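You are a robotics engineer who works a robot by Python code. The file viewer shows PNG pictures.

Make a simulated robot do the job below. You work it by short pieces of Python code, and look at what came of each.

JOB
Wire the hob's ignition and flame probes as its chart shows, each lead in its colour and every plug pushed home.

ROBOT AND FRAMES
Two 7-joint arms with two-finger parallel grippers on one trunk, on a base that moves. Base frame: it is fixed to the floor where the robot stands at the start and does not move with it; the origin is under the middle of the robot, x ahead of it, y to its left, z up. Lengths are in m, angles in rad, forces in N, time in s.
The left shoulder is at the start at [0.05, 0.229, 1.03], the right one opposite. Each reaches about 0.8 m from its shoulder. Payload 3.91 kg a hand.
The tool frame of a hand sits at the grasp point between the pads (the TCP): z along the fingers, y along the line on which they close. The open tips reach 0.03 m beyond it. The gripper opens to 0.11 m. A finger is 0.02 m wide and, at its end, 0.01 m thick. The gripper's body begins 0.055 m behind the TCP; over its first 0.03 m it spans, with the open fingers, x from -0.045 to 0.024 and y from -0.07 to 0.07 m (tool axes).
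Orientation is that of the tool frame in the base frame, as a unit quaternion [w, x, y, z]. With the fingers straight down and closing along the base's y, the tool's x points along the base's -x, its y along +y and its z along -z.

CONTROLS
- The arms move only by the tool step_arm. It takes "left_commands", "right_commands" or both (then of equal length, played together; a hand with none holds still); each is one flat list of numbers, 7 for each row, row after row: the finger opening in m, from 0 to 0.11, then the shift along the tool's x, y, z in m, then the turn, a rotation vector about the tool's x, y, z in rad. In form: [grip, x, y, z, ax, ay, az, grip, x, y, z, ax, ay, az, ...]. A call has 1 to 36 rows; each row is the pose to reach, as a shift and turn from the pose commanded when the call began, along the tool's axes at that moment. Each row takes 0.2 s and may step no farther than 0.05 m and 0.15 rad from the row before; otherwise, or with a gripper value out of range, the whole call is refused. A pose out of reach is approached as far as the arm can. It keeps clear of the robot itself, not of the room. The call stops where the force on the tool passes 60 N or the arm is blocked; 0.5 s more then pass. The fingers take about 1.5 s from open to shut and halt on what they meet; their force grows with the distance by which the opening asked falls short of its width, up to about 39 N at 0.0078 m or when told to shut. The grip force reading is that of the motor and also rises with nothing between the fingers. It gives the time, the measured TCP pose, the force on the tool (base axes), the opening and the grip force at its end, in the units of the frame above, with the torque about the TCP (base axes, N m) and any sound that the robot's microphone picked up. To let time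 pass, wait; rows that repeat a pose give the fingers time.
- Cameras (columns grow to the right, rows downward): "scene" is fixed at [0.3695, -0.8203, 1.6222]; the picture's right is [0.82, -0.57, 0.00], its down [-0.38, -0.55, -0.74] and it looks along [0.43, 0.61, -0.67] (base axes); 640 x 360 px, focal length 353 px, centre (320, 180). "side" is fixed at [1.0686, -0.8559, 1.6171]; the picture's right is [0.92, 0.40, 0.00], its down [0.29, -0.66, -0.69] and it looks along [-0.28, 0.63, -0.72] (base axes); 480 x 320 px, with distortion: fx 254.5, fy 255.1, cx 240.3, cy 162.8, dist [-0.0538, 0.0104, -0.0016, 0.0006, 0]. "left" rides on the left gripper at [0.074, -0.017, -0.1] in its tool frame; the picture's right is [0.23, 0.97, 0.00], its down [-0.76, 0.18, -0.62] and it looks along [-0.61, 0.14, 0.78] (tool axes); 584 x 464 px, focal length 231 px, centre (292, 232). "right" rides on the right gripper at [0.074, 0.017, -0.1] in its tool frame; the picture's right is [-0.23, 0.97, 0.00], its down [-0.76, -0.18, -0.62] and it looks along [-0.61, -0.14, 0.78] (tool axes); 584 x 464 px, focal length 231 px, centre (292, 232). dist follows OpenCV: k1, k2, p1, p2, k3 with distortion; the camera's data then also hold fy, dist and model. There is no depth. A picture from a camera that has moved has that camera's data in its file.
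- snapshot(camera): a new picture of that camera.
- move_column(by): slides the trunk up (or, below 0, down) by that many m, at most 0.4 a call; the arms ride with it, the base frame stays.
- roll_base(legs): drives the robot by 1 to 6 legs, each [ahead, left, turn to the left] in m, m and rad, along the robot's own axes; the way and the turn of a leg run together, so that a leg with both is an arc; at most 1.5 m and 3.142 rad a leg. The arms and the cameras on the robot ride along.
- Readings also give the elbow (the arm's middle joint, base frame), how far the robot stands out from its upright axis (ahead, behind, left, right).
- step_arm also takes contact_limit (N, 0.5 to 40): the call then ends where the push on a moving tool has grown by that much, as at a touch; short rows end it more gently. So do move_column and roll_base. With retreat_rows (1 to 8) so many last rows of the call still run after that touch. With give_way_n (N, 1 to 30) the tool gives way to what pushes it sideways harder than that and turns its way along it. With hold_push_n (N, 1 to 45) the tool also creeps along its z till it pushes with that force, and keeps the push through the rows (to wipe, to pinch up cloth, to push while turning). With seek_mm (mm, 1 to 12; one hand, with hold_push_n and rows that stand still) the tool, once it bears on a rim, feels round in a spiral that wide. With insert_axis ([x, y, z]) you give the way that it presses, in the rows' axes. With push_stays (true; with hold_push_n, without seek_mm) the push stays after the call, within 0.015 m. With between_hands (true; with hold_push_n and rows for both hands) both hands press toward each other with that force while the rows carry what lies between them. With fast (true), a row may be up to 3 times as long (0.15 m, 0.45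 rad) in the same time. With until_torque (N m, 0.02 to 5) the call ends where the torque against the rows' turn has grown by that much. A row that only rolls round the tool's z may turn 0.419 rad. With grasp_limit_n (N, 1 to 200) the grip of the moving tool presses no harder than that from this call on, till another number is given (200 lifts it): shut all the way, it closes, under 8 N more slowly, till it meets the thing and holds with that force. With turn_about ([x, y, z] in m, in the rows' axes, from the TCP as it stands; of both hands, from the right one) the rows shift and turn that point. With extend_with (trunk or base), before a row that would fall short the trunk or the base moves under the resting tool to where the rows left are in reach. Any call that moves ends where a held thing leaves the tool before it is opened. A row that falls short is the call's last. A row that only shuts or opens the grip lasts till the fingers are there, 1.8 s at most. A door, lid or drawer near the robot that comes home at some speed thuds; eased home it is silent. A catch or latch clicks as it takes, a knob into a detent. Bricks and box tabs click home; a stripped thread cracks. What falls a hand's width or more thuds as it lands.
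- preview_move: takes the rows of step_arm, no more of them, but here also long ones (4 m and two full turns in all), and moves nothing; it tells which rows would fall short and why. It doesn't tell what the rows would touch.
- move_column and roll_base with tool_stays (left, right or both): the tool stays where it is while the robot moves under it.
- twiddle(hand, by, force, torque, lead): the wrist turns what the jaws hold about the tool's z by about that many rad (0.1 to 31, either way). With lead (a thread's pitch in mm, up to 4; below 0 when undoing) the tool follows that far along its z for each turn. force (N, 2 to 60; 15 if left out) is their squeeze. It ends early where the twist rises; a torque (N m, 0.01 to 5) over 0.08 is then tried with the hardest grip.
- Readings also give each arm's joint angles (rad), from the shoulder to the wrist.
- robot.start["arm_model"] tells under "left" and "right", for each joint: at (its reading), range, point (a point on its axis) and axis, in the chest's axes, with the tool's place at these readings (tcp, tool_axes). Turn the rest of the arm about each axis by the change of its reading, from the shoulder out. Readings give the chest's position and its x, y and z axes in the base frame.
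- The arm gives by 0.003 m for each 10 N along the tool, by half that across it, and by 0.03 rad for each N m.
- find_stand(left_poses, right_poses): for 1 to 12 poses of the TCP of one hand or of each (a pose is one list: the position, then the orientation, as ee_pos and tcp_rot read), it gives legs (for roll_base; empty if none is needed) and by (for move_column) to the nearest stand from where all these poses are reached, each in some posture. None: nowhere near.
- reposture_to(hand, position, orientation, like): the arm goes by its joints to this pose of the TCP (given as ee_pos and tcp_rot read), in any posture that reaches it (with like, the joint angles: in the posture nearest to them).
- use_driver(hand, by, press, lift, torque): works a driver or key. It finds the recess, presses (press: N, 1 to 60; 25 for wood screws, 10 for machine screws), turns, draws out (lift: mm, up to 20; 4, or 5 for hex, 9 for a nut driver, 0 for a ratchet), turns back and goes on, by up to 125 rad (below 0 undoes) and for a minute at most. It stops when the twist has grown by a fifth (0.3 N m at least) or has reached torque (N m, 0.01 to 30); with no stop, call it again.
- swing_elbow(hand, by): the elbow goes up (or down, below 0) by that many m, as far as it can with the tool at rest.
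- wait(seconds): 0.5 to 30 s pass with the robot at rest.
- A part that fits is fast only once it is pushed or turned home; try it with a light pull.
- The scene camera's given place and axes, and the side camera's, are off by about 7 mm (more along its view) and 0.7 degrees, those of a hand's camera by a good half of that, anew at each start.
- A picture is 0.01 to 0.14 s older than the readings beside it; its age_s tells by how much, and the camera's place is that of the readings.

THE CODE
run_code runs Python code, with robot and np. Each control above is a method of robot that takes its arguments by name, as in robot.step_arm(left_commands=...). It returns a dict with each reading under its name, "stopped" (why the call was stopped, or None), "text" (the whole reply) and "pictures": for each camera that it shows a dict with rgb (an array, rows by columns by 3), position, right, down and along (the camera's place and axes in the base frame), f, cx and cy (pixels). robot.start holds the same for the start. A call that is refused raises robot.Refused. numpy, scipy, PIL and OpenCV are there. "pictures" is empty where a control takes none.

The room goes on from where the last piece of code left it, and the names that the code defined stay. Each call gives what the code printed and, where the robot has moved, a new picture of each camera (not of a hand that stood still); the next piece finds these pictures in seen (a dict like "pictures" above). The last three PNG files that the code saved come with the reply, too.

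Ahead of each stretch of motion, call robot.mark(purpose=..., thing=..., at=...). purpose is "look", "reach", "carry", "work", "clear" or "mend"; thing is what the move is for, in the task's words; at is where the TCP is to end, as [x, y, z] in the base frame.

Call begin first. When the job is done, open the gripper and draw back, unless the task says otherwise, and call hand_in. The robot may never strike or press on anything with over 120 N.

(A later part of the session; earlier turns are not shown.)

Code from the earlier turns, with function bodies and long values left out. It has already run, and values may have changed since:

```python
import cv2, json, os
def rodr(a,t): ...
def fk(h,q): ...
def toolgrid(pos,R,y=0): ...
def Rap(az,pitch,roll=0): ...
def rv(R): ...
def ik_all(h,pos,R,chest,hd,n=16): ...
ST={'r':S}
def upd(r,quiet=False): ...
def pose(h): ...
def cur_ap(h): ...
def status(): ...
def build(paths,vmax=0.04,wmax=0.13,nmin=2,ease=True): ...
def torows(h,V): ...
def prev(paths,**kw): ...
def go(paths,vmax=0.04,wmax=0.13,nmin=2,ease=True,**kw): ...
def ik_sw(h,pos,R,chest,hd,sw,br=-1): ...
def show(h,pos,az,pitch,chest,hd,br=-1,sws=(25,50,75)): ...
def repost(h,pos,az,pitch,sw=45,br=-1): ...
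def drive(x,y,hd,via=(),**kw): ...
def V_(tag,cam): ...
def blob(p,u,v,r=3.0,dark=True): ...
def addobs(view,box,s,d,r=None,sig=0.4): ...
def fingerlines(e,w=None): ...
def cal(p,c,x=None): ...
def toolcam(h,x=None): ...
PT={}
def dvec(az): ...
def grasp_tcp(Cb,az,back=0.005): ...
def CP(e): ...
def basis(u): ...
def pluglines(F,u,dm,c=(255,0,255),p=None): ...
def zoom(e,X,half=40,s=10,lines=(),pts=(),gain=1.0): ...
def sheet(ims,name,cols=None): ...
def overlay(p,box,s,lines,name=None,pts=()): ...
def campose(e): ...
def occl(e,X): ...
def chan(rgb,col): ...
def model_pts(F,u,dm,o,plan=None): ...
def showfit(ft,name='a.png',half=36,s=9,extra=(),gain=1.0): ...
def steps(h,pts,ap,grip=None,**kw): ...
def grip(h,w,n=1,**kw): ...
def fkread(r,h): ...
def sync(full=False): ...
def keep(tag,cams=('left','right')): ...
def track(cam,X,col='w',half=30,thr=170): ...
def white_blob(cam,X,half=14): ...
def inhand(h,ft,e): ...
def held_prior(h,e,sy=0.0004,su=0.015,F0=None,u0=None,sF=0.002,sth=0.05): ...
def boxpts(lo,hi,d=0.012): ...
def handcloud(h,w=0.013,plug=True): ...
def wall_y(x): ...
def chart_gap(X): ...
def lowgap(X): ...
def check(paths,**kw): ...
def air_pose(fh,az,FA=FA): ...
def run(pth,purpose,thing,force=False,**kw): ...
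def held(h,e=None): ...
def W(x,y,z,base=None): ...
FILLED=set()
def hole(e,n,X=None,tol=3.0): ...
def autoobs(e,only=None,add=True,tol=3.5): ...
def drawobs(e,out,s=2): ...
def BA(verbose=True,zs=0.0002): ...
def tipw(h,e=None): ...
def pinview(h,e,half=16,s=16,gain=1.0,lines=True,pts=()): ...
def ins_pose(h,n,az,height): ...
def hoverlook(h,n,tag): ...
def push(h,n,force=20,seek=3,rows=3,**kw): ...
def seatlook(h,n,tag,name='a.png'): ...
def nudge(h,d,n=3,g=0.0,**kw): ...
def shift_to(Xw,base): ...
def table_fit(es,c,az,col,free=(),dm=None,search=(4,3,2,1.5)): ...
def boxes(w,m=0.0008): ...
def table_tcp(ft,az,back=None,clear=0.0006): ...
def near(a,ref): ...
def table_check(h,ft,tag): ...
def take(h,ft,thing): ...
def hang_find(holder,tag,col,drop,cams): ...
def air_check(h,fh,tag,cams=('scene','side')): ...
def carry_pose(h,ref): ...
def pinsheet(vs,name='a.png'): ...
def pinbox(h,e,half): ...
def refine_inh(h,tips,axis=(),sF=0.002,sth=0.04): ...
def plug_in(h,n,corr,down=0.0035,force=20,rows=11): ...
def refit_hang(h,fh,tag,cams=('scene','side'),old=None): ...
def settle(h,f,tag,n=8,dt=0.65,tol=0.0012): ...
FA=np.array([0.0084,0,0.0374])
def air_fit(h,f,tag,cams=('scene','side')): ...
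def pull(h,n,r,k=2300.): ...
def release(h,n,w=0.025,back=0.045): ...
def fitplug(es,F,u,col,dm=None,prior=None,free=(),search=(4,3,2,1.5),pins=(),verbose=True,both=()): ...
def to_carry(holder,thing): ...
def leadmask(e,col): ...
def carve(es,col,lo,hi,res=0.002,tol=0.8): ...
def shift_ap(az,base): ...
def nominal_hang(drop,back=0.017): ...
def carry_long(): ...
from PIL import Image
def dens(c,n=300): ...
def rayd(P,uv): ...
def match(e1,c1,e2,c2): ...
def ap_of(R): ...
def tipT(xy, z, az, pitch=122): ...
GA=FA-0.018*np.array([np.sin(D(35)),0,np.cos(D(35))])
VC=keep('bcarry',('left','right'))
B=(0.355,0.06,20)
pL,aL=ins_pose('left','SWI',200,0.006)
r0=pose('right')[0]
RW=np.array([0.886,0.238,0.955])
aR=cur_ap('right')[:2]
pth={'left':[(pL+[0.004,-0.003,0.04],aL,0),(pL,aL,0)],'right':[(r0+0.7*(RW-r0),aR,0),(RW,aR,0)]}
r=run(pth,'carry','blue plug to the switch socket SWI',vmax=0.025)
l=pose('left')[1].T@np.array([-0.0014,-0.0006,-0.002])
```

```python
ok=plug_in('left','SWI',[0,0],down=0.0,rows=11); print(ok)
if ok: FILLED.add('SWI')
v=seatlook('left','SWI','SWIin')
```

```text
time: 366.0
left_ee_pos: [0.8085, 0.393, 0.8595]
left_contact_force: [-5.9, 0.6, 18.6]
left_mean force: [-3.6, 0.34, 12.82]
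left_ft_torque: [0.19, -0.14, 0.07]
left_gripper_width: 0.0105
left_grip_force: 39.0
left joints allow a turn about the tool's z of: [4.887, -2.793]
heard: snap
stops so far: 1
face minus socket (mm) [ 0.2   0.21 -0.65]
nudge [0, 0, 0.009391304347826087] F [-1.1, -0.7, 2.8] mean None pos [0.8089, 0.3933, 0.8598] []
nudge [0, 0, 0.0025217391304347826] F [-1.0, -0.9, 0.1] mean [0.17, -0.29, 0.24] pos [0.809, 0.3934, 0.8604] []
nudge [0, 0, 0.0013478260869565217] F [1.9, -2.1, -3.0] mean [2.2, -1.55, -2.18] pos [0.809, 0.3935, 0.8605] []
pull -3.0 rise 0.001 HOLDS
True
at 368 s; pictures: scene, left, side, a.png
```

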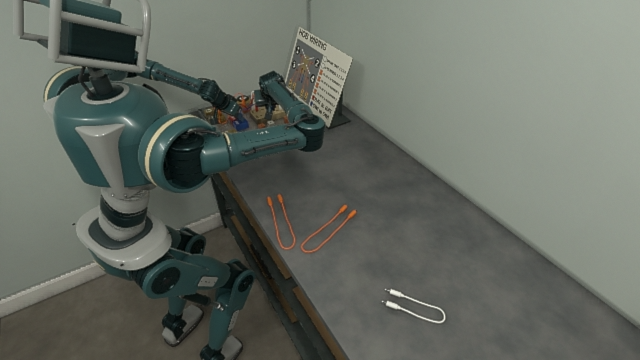

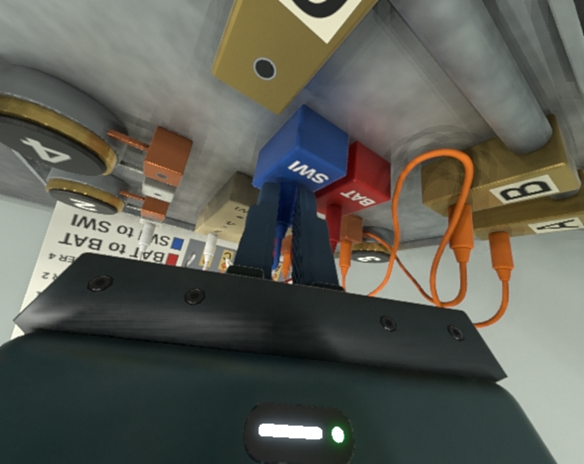

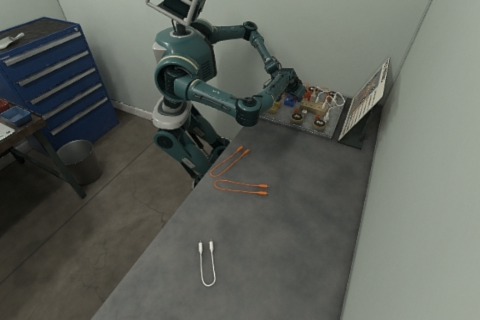

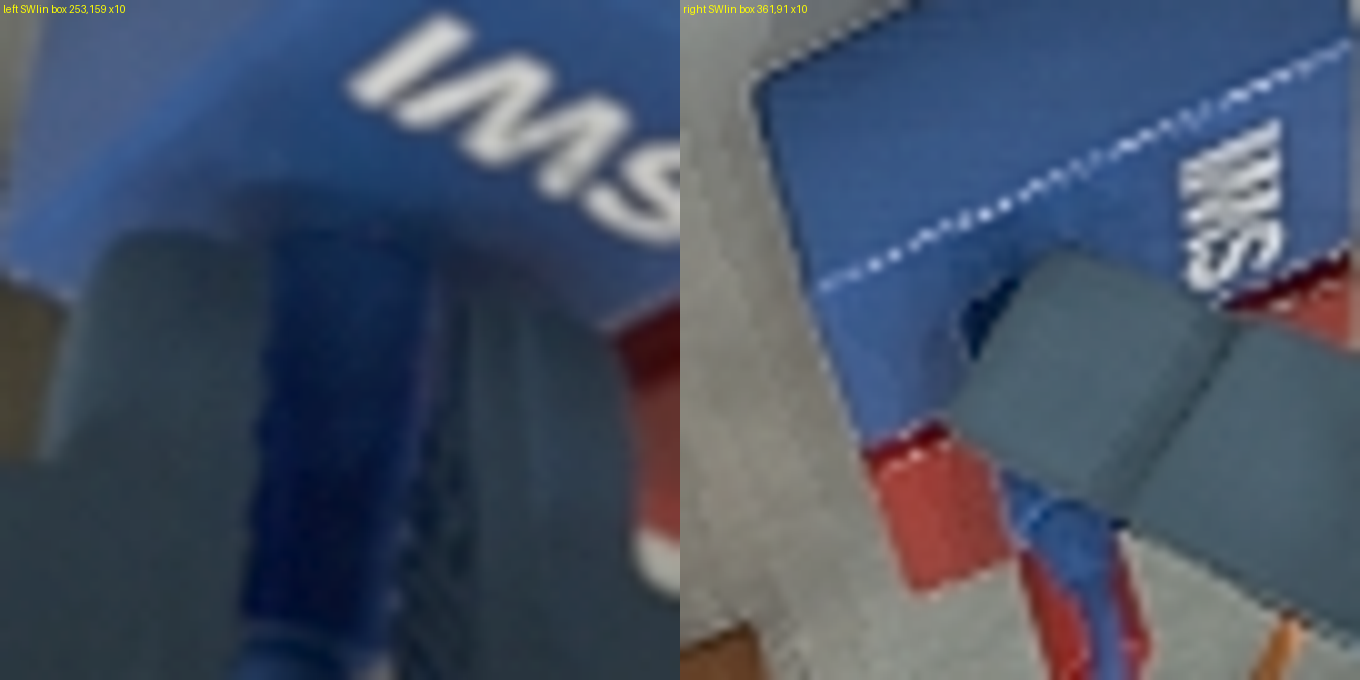

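```python
b=release('left','SWI',w=0.023)
aL=cur_ap('left'); r0=pose('right')[0]
pR,aR=ins_pose('right','SS',-112,0.006); print(pR,aR)
LW=np.array([0.760,0.365,1.078])
pth={'right':[(r0+[0.003,0.005,0.002],None,0),(np.array([0.904,0.29,0.965]),aR,0),(np.array([0.918,0.38,0.955]),aR,0),(pR+[0.001,0.005,0.04],aR,0),(pR,aR,0)],
     'left':[(b,aL[:2],0.023),(np.array([0.771,0.377,1.0]),(198,118),0.027),(LW,(195,110),0.027),(None,None,None),(None,None,None)]}
o=check(pth,vmax=0.028)
if o[:,0].min()>0.035:
    r=run(pth,'carry','blue plug to the spark unit socket SWI',vmax=0.028)
    v=hoverlook('right','SS','SShover')
```

```text
opened 0.0223 [-0.3, 0.2, 0.3]
[0.9092 0.3805 0.8767] (-112, np.float64(127.65502384612928))
min hand-hand 0.045 (row 11) wall 0.241 chart 0.238 low 0.003 | plug span max 0.241 end 0.241
min hand-hand 0.045 (row 11) wall 0.241 chart 0.238 low 0.003 | plug span max 0.241 end 0.241
14 rows: every row is in reach
left [0.7607 0.3652 1.0776] ap [195.1 110.1   0.3] w 0.0268 gf 0.0 F [-0.1, 0.1, 0.4] q [ 1.87  0.72 -1.54  1.87  1.55 -1.55  1.07] elb [0.48  0.553 1.207]
right [0.9092 0.3804 0.8749] ap [-112.3  127.7   -0. ] w 0.0106 gf 38.7 F [0.3, 1.2, 1.2] q [ 1.33 -0.03 -1.49  0.87  1.26 -0.82  0.1 ] elb [ 0.754 -0.005  1.058]
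t 372.0 base [0.3589, 0.0653, 0.349] chest [0.3575, 0.0607, 1.1321] out [0.659, 0.295, 0.478, 0.295]
right SShover {'E4': ([-0.7, 0.4], 150), 'T2': ([-0.9, 0.4], 84), 'T4': ([-0.6, 0.4], 54), 'S4': ([-0.8, 0.2], 86), 'SS': ([-0.6, 0.4], 81)}
   right tip minus hole (mm) [ 0.69 -0.31  5.42]
left SShover {'E4': ([0.1, 0.3], 78), 'T4': ([0.2, 0.1], 46), 'C': ([0.1, 0.2], 77)}
  model: tip minus hole [0.09 0.09 5.42] axis [ 0.0005  0.0013 -1.    ]
at 372 s; pictures: scene, right, left, side, a.png
```

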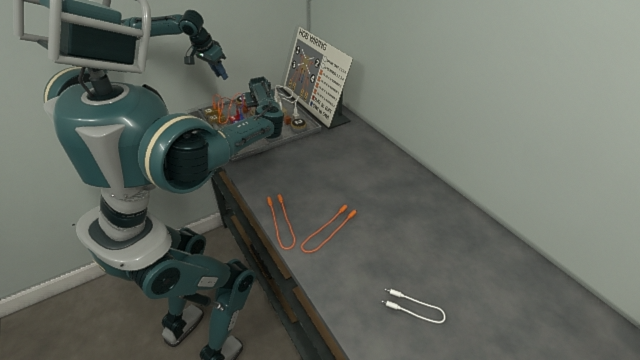

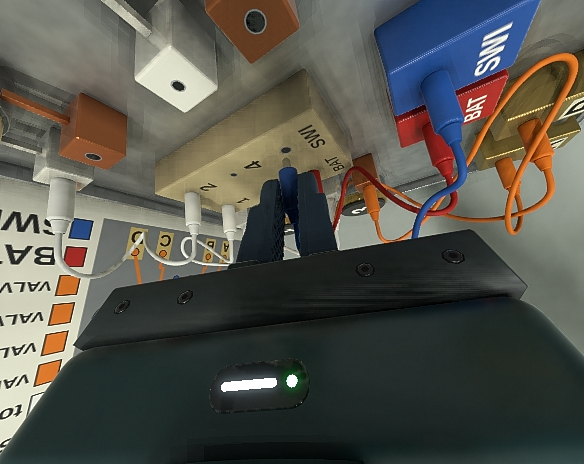

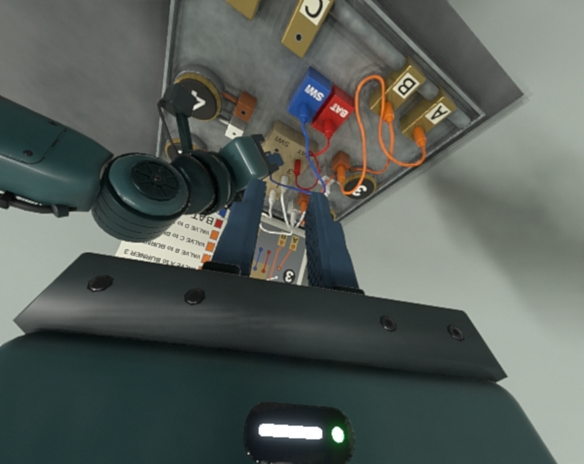

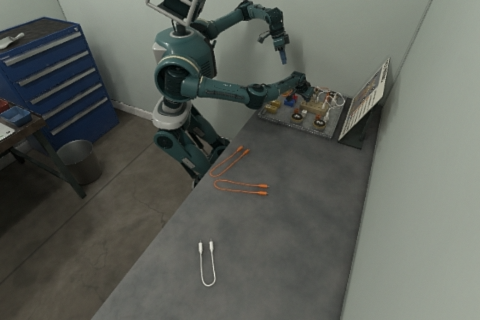

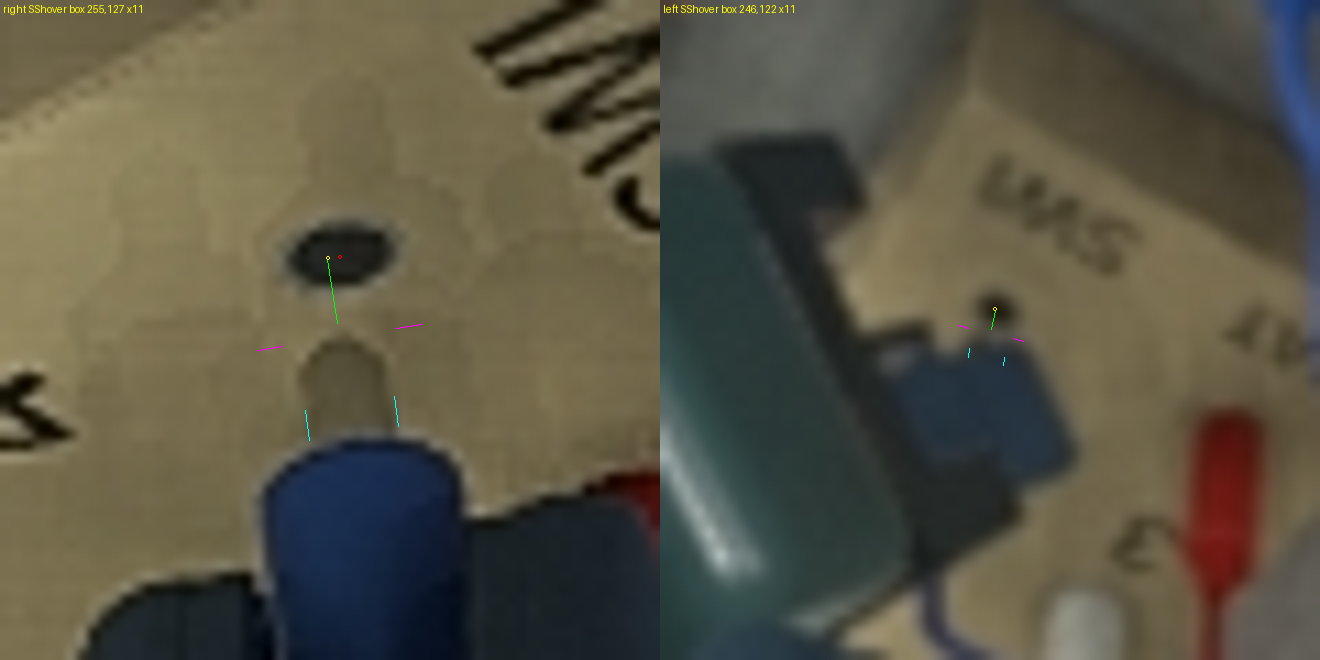

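```python
ok=plug_in('right','SS',[-0.65,0.3],down=0.003); print(ok)
if ok: FILLED.add('SS')
v=seatlook('right','SS','SSin')
```

```text
time: 374.9
right_ee_pos: [0.9092, 0.3809, 0.8597]
right_contact_force: [0.2, -4.6, 20.2]
right_mean force: [0.5, -1.6, 12.28]
right_ft_torque: [0.03, -0.07, -0.07]
right_gripper_width: 0.0106
right_grip_force: 39.4
right joints allow a turn about the tool's z of: [3.142, -2.967]
heard: snap
stops so far: 1
face minus socket (mm) [0.69 1.25 0.  ]
nudge [0, 0, 0.01008695652173913] F [1.3, 0.4, 4.3] mean None pos [0.9094, 0.3812, 0.8599] []
nudge [0, 0, 0.003173913043478261] F [1.3, 2.7, -0.7] mean [1.77, 2.25, -0.31] pos [0.9095, 0.3813, 0.8599] []
nudge [0, 0, 0.001] F [1.5, 2.0, -2.0] mean [1.98, 2.18, -1.73] pos [0.9095, 0.3814, 0.86] []
pull -2.0 rise 0.0003 HOLDS
True
at 377 s; pictures: scene, right, side, a.png
```

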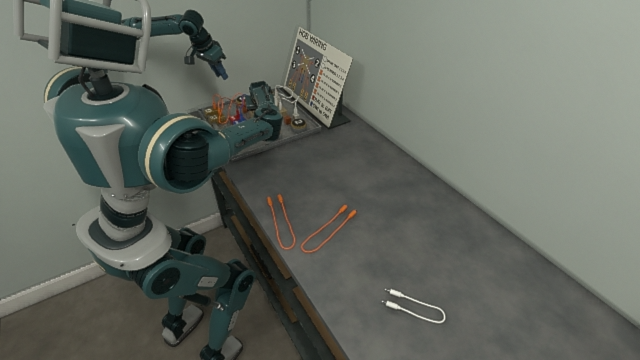

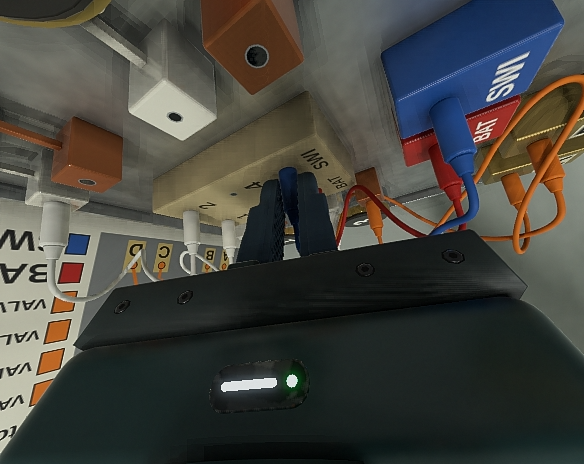

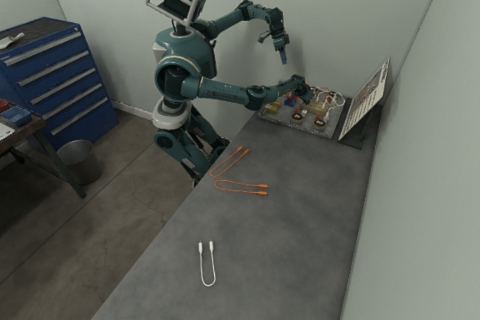

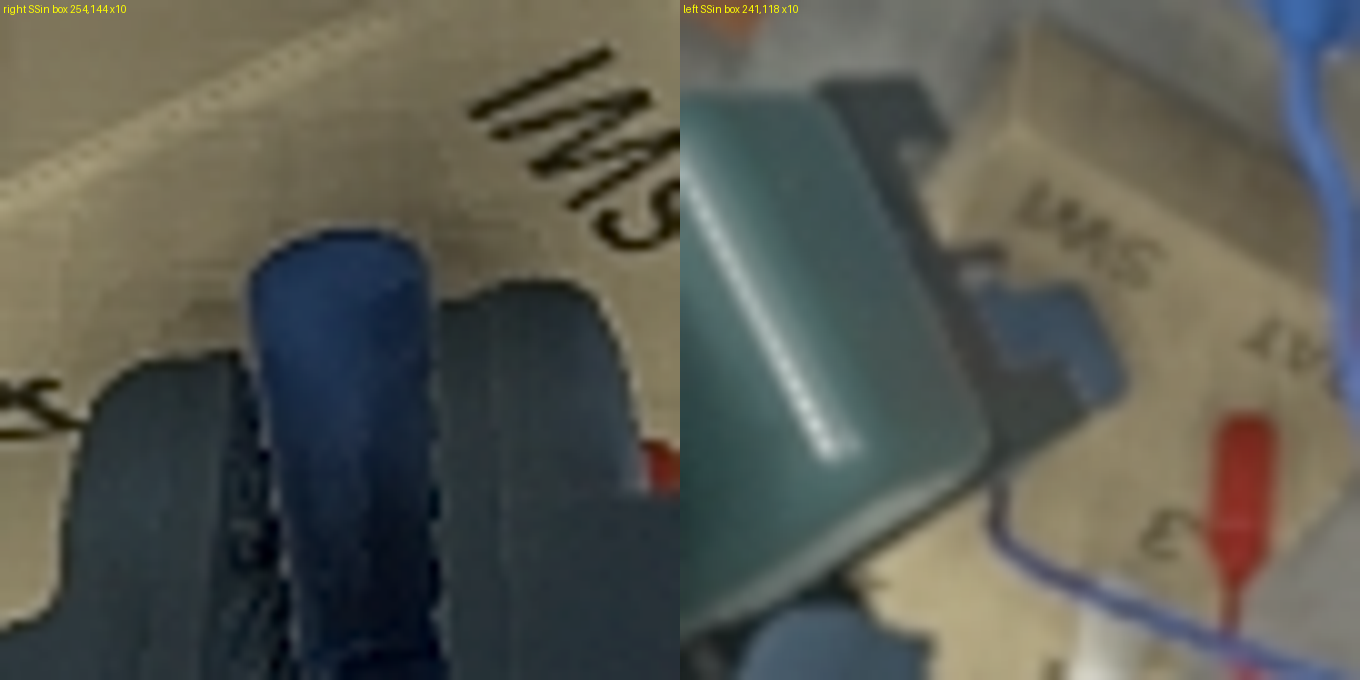

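```python
azo=18
pre=grasp_tcp([*PT['o3a'][:2],0.786],azo)+[0,0,0.15]-0.04*dvec(azo); print(pre)
b=release('right','SS',w=0.023,back=0.05); aR=cur_ap('right')
pth={'right':[(b,aR[:2],0.023),(b+[-0.004,-0.04,0.05],(-110,126),0.027),(np.array([0.885,0.14,1.0]),(-80,108),0.027),(np.array([0.865,-0.07,0.99]),(-28,70),0.027),(pre,(azo,35),0.027)]}
o=check(pth); prev(pth)
show('right',pre,azo,35,ST['r']['chest position'],20); show('right',grasp_tcp([*PT['o3a'][:2],0.786],azo),azo,35,ST['r']['chest position'],20)
```

```text
[ 0.8308 -0.2329  0.9554]
opened 0.0229 [-1.1, -0.3, -0.6]
min hand-hand 0.056 (row 0) wall 0.261 chart 0.235 low 0.015 | plug span max 0.622 end 0.622
27 rows: every row is in reach
right [ 0.8308 -0.2329  0.9554] 18 35 L=0.255 sw 25 err 0.000 [-0.25  0.35  0.88  2.41  0.9  -1.47  2.94] [ 0.47 -0.27  0.85]
right [ 0.8308 -0.2329  0.9554] 18 35 L=0.255 sw 50 err 0.007 [-0.64  0.66  0.86  2.43  0.94 -1.11 -3.  ] [ 0.43 -0.36  0.92]
right [ 0.8308 -0.2329  0.9554] 18 35 L=0.255 sw 75 err 0.000 [ 2.11  2.28 -2.15  2.41  0.95 -0.8  -2.8 ] [ 0.42 -0.42  1.03]
right [ 0.8688 -0.2205  0.8054] 18 35 L=0.347 sw 25 err 0.000 [-0.32  0.19  0.63  2.06  0.76 -1.01  2.66] [ 0.43 -0.23  0.84]
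right [ 0.8688 -0.2205  0.8054] 18 35 L=0.347 sw 50 err 0.001 [-0.52  0.5   0.47  2.06  0.76 -0.75  3.  ] [ 0.43 -0.33  0.89]
right [ 0.8688 -0.2205  0.8054] 18 35 L=0.347 sw 75 err 0.000 [-0.71  0.84  0.34  2.06  0.54 -0.51 -2.74] [ 0.45 -0.4   0.97]
at 378 s; pictures: scene, right, side
```

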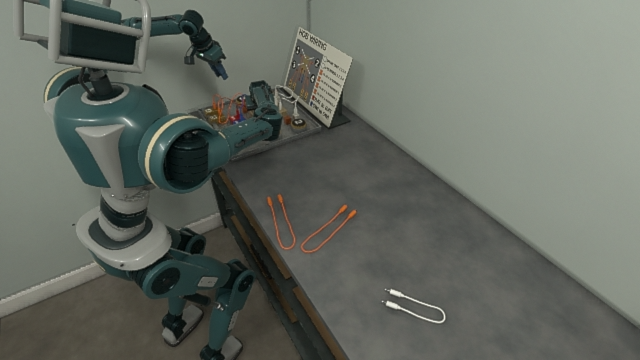

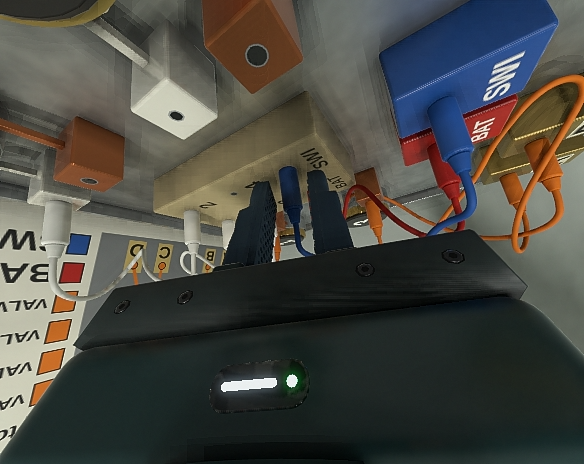

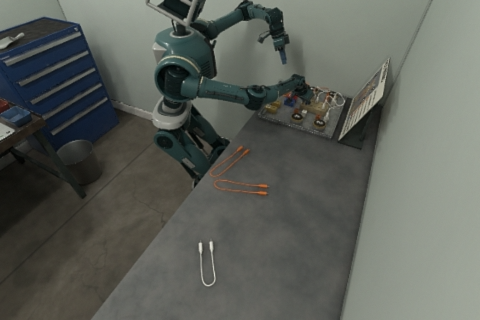

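```python
vs=keep('SSopen',('scene','side'))
ft=table_fit([V_('bair','right'),vs['scene'],vs['side'],V_('bpre','right')],PT['o3a'],18,'o',search=(5,4,3,2,1.5)); showfit(ft,'a.png',22,8)
print(PT['o3a'],ft['F']-0.0135*ft['u'])
```

```text
fit F [ 0.9025 -0.2111  0.7865] u [ 0.9481  0.3173 -0.0201] n [42, 42, 42, 32] rms 0.32 sd mm [0.34 0.25 0.28] deg [0.6 0.9] {}
az 18.5051062304545
[ 0.8895 -0.2138  0.7872] [ 0.8897 -0.2154  0.7868]
at 378 s; pictures: a.png
```

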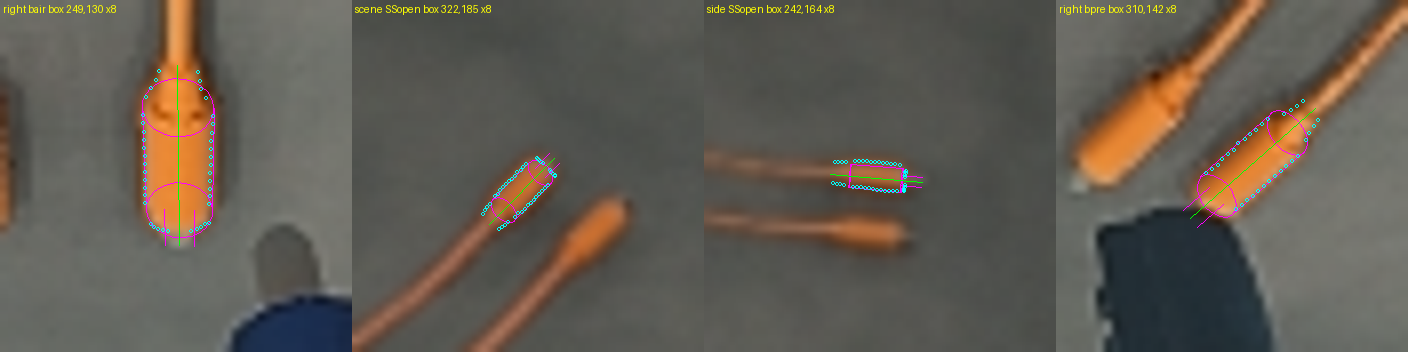

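```python
azo=ft['az']; tgt=table_tcp(ft,azo,back=0.0185,clear=0.0015); print(tgt)
pth={'right':[(b,aR[:2],0.023),(b+[-0.004,-0.04,0.05],(-110,126),0.027),(np.array([0.895,0.14,1.0]),(-80,108),0.027),(np.array([0.885,-0.07,0.965]),(-28,70),0.027),(tgt+[0,0.015,0.085],(azo-6,39),0.027),(tgt+[0,0,0.03],(azo,35),0.027)]}
r=run(pth,'reach','orange lead for valve C, first plug')
if r is not None and not r['stopped']:
    v=keep('o3pre'); ft=table_fit([v['right']],ft['F']-0.0135*ft['u'],ft['az'],'o'); t2=table_tcp(ft,azo,back=0.0185,clear=0.0012); print(t2,t2-tgt)
    if np.linalg.norm(t2-tgt)<0.004:
        r=run({'right':[(t2,(azo,35),0.027)]},'reach','orange lead for valve C, first plug',vmax=0.02)
        v,f2=table_check('right',ft,'o3down')
```

```text
[ 0.8691 -0.2223  0.8072]
min hand-hand 0.056 (row 0) wall 0.261 chart 0.235 low 0.015 | plug span max 0.653 end 0.653
27 rows: every row is in reach
  off target right [ 0.0021  0.0007 -0.0031] 0.008
left [0.7592 0.3653 1.0781] ap [195.1 110.1   0.3] w 0.0268 gf 0.1 F [0.0, -0.5, 0.7] q [ 1.87  0.72 -1.54  1.87  1.55 -1.55  1.07] elb [0.483 0.55  1.205]
right [ 0.8712 -0.2216  0.8341] ap [18.7 34.9  0.3] w 0.0269 gf 0.0 F [0.2, -0.3, -0.6] q [ 1.4   1.74 -2.14  2.12 -0.3  -0.43 -1.36] elb [ 0.554 -0.438  1.125]
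t 383.7 base [0.3588, 0.0653, 0.349] chest [0.3585, 0.0618, 1.1298] out [0.504, 0.295, 0.478, 0.599]
fit F [ 0.9035 -0.2113  0.7863] u [0.9518 0.3067 0.0022] n [42] rms 0.15 sd mm [0.2  0.14 0.39] deg [0.3 0.6] {}
az 17.860907440223006
[ 0.8701 -0.2225  0.8069] [ 0.001  -0.0002 -0.0003]
min hand-hand 0.536 (row 0) wall 0.261 chart 0.457 low 0.000 | plug span max 0.666 end 0.666
4 rows: every row is in reach
left [0.7591 0.3639 1.0783] ap [195.1 110.1   0.3] w 0.0268 gf 0.1 F [-0.4, 0.3, -0.3] q [ 1.87  0.72 -1.54  1.87  1.55 -1.55  1.07] elb [0.483 0.552 1.208]
right [ 0.8708 -0.2237  0.8063] ap [18.6 34.7 -0.1] w 0.0269 gf 0.0 F [0.7, 0.1, -0.3] q [ 1.41  1.66 -2.26  2.05 -0.55 -0.48 -1.12] elb [ 0.576 -0.433  1.123]
t 385.1 base [0.3589, 0.0653, 0.349] chest [0.359, 0.062, 1.1334] out [0.504, 0.295, 0.478, 0.599]
fit F [ 0.9035 -0.211   0.786 ] u [0.9528 0.3037 0.0038] n [42] rms 0.19 sd mm [0.38 0.25 0.71] deg [0.3 0.6] {}
az 17.68043276949837
right in hand F [ 2.1928 -1.5224 40.2893] u [0.5714 0.0165 0.8205] theta 34.9 tip [ 8.1922 -1.349  48.9049]
s 34.3 t -21.3 corner z 0.7817708827678786
at 385 s; pictures: scene, right, side, a.png
```

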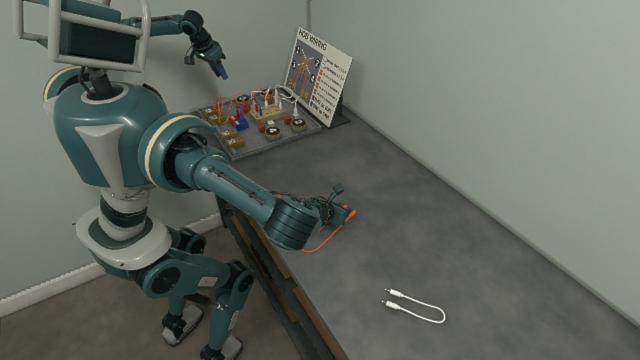

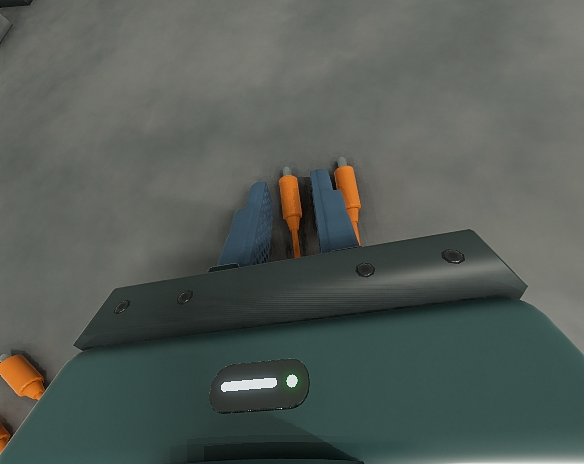

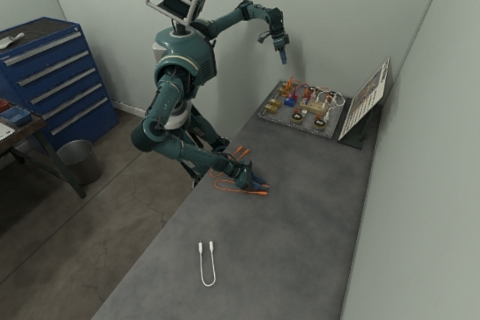

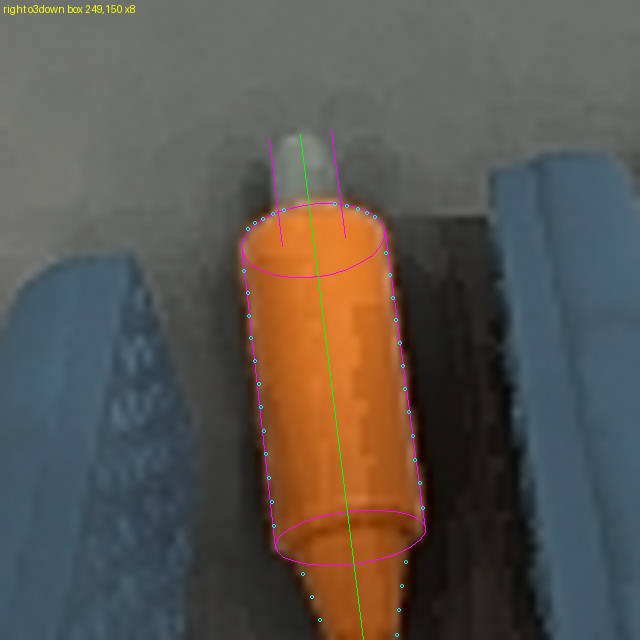

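```python
take('right',f2,'orange lead for valve C, first plug')
p0=pose('right')[0]; l0=pose('left')[0]; H=W(0.505,-0.26,1.33); LW=W(0.405,-0.205,0.945); print(H,LW)
pth={'right':[(p0+[0,0,0.06],(azo,34),0),(p0+0.45*(H-p0)*[1,1,0]+[0,0,0.27],(15,20),0),(H,(10,2),0)],
     'left':[(l0+[0.003,-0.03,-0.003],(193,111),0.028),(l0+0.48*(LW-l0)+[0.01,0,0.02],(180,118),0.031),(LW,(166,125),0.033)]}
o=check(pth,vmax=0.03); r=prev(pth,vmax=0.03)
if o[:,0].min()>0.05 and 'every row' in r['text']:
    r=run(pth,'carry','orange lead, lifted so that its other plug hangs',vmax=0.03)
    upd(robot.wait(seconds=3)); sync()
    v,fh=hang_find('right','o3hang','o',0.43,('left','scene','side'))
```

```text
grip 0.0106 39.7 [-0.9, -0.5, 0.1] INH (array([0.0022, 0.    , 0.0403]), array([0.5714, 0.    , 0.8206]))
[ 0.9224 -0.0063  1.33  ] [0.8096 0.0112 0.945 ]
min hand-hand 0.102 (row 17) wall 0.266 chart 0.392 low 0.009 | plug span max 0.658 end 0.380
22 rows: every row is in reach
min hand-hand 0.102 (row 17) wall 0.266 chart 0.392 low 0.009 | plug span max 0.658 end 0.380
22 rows: every row is in reach
  off target right [-0.0008 -0.003   0.001 ] 0.008
left [0.8109 0.0102 0.9432] ap [166.3 124.8  -0.2] w 0.0321 gf 0.2 F [0.5, -0.5, 1.3] q [ 1.64 -0.19 -1.73  1.58  1.03 -1.21  1.33] elb [0.634 0.323 1.146]
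right [ 0.9216 -0.0093  1.331 ] ap [9.9 1.7 0.3] w 0.0106 gf 39.6 F [0.8, 0.3, -0.1] q [ 1.78  0.95 -1.05  2.1   0.57 -1.53 -2.07] elb [ 0.742 -0.299  1.182]
t 390.7 base [0.3588, 0.0653, 0.349] chest [0.358, 0.0618, 1.1314] out [0.538, 0.295, 0.295, 0.539]
coarse [ 0.9201 -0.0141  0.9438] rel [0.048 0.003 0.043] 22.365325450897217
fit F [ 0.9546 -0.0157  0.9211] u [-0.0214  0.3381 -0.9409] n [10, 0, 0] rms 0.49 sd mm [12.1   2.3   3.14] deg [2.9 8.2] {}
at 395 s; pictures: scene, right, left, side, a.png
```

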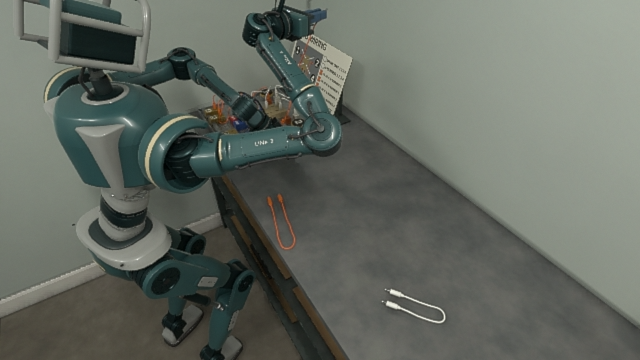

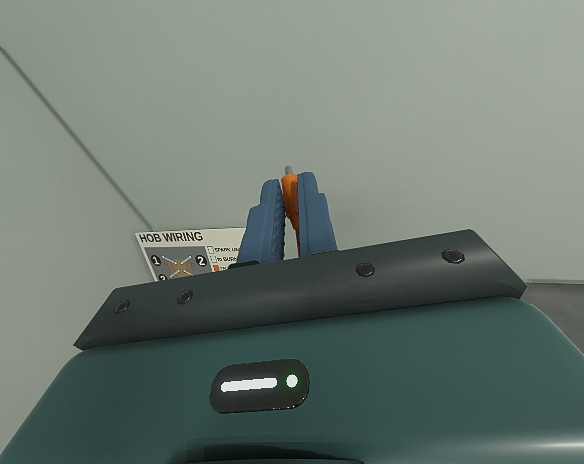

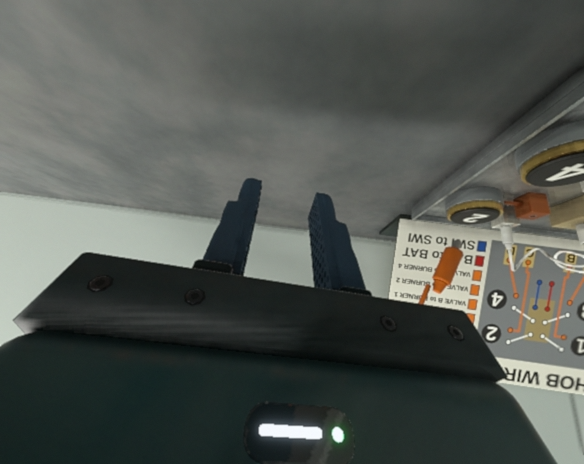

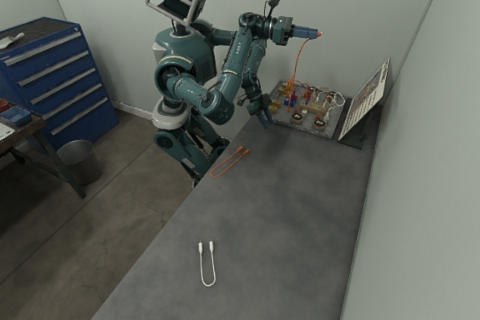

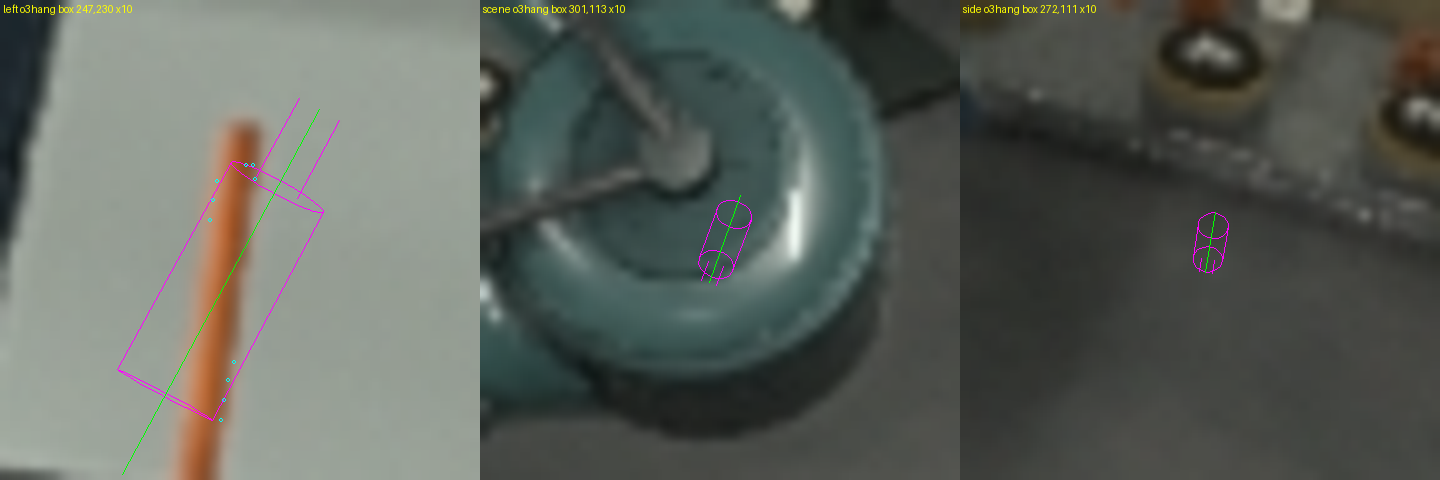

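```python
def blob(e,col='o',thr=70,box=None):
    ch=chan(e['rgb'],col); m=(ch>thr).astype(np.uint8); m=cv2.morphologyEx(m,cv2.MORPH_OPEN,np.ones((7,7),np.uint8))
    n,lab,st,c=cv2.connectedComponentsWithStats(m); return [(np.round(c[i],1).tolist(),int(st[i,4])) for i in range(1,n) if st[i,4]>150]
ims=[]
for i in range(8):
    upd(robot.wait(seconds=0.5 if i else 3)); s=robot.snapshot(camera='left')['pictures']['left']; print(ST['r']['time'],blob(s))
    ims.append(Image.fromarray(s['rgb'][120:330,100:584]))
sheet(ims,'a.png',2)
```

```text
401.6 [([538.0, 206.5], 226), ([261.2, 226.2], 380)]
402.2 [([263.0, 225.7], 354)]
402.7 [([537.3, 206.3], 258), ([263.1, 225.8], 371)]
403.2 [([537.9, 206.5], 218), ([263.1, 225.8], 367)]
403.7 [([537.6, 206.3], 266), ([263.1, 225.8], 371)]
404.2 [([262.9, 226.0], 359)]
404.8 [([537.3, 206.3], 258), ([263.1, 225.8], 371)]
405.3 [([537.1, 206.5], 277), ([263.1, 225.8], 371)]
at 405 s; pictures: scene, side, a.png
```

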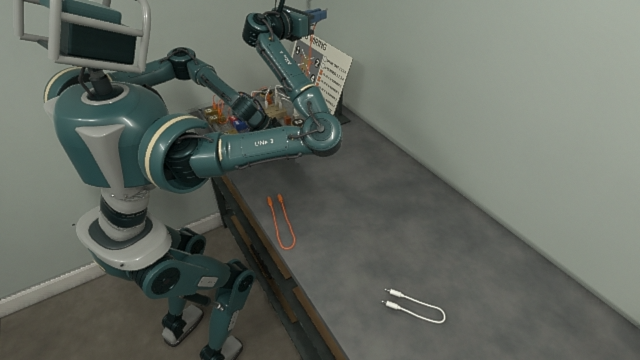

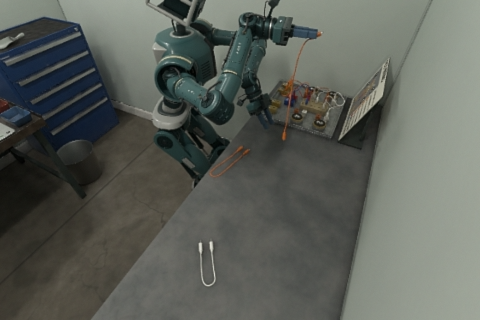

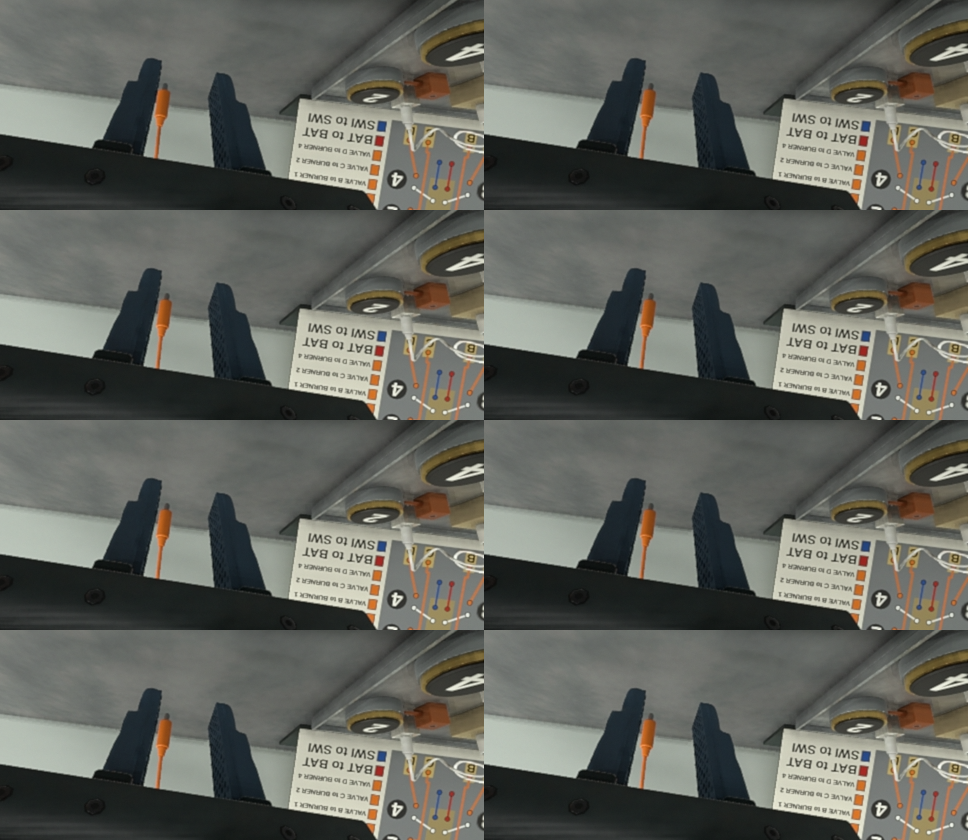

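```python
sync(); v,fh=hang_find('right','o3hang2','o',0.43,('left','side')); eh=v['left']; es=v['side']
azl=167; tg,pt=air_pose(fh,azl,FA); print(tg,pt)
```

```text
coarse [ 0.9021 -0.0231  0.9138] rel [ 0.03  -0.006  0.013] 134.28839874267578
fit F [ 0.9034 -0.022   0.8973] u [ 0.0508 -0.0436 -0.9978] n [42, 42] rms 0.36 sd mm [0.74 0.23 0.21] deg [1.  2.6] {}
[ 0.8872 -0.0182  0.9319] 128.40084768083838
at 405 s; pictures: a.png
```

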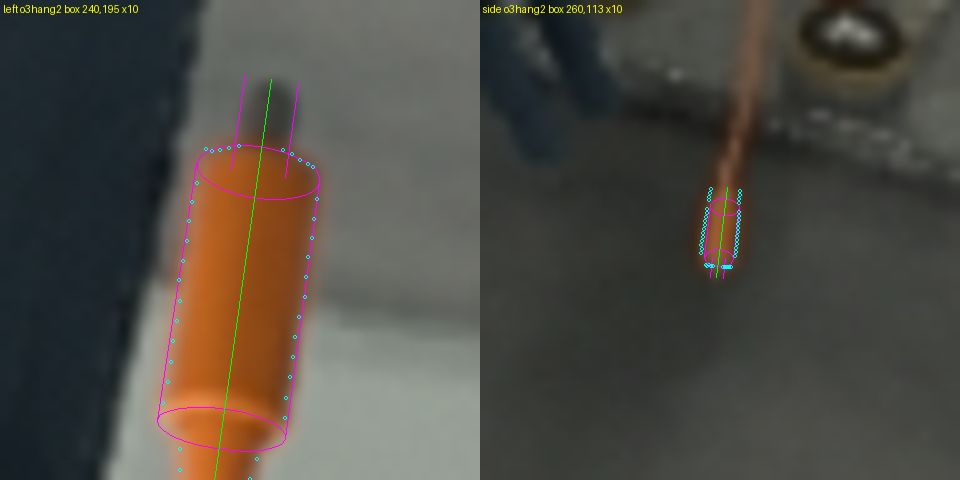

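```python
pt=127; tg=fh['F']-0.018*fh['u']-Rap(azl,pt)@GA
r=run({'left':[(tg+0.04*dvec(azl)+[0,0,0.003],(azl,pt),0.033),(tg,(azl,pt),0.033)]},'reach','orange lead, hanging plug',vmax=0.025)
v=keep('o3air',('left','right','scene','side'))
g=fitplug([v['left'],eh,es],fh['F'],fh['u'],'o',free=('r','c0','c1'),search=(6,4,3,2),prior=lambda F,u:u[:2]/0.1); inhand('left',g,v['left']); print('moved',(g['F']-fh['F'])*1000)
sheet(showfit(g,None,42,7)[:2]+[zoom(v[c],g['F']-0.008*g['u'],21,14,pluglines(g['F'],g['u'],g['dm'],p=CP(v[c]))) for c in ('side',)],'a.png',3)
```

```text
min hand-hand 0.133 (row 0) wall 0.595 chart 9.000 low 0.121 | plug span max 0.383 end 0.380
6 rows: every row is in reach
left [ 0.8872 -0.0181  0.9327] ap [166.9 127.   -0. ] w 0.0321 gf 0.1 F [0.4, 0.0, 0.4] q [ 1.55 -0.36 -1.73  1.14  1.04 -1.07  1.11] elb [0.638 0.268 1.129]
right [ 0.922  -0.0092  1.3308] ap [10.   1.7  0.2] w 0.0106 gf 39.7 F [0.1, 0.5, 0.2] q [ 1.77  0.95 -1.05  2.12  0.56 -1.52 -2.06] elb [ 0.745 -0.3    1.185]
t 406.9 base [0.3589, 0.0653, 0.349] chest [0.3586, 0.0617, 1.1367] out [0.538, 0.295, 0.295, 0.541]
fit F [ 0.9033 -0.0222  0.8975] u [ 0.0813 -0.0863 -0.9929] n [12, 38, 42] rms 0.45 sd mm [0.74 0.21 0.22] deg [0.5 2.5] {'r': np.float64(0.00606), 'c0': np.float64(0.00552), 'c1': np.float64(0.00294)}
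left in hand F [ 8.3194 -0.4748 38.2131] u [ 0.5179 -0.0641  0.8531] theta 31.3 tip [13.7569 -1.1479 47.1703]
moved [-0.0557 -0.2594  0.1249]
at 407 s; pictures: scene, left, side, a.png
```

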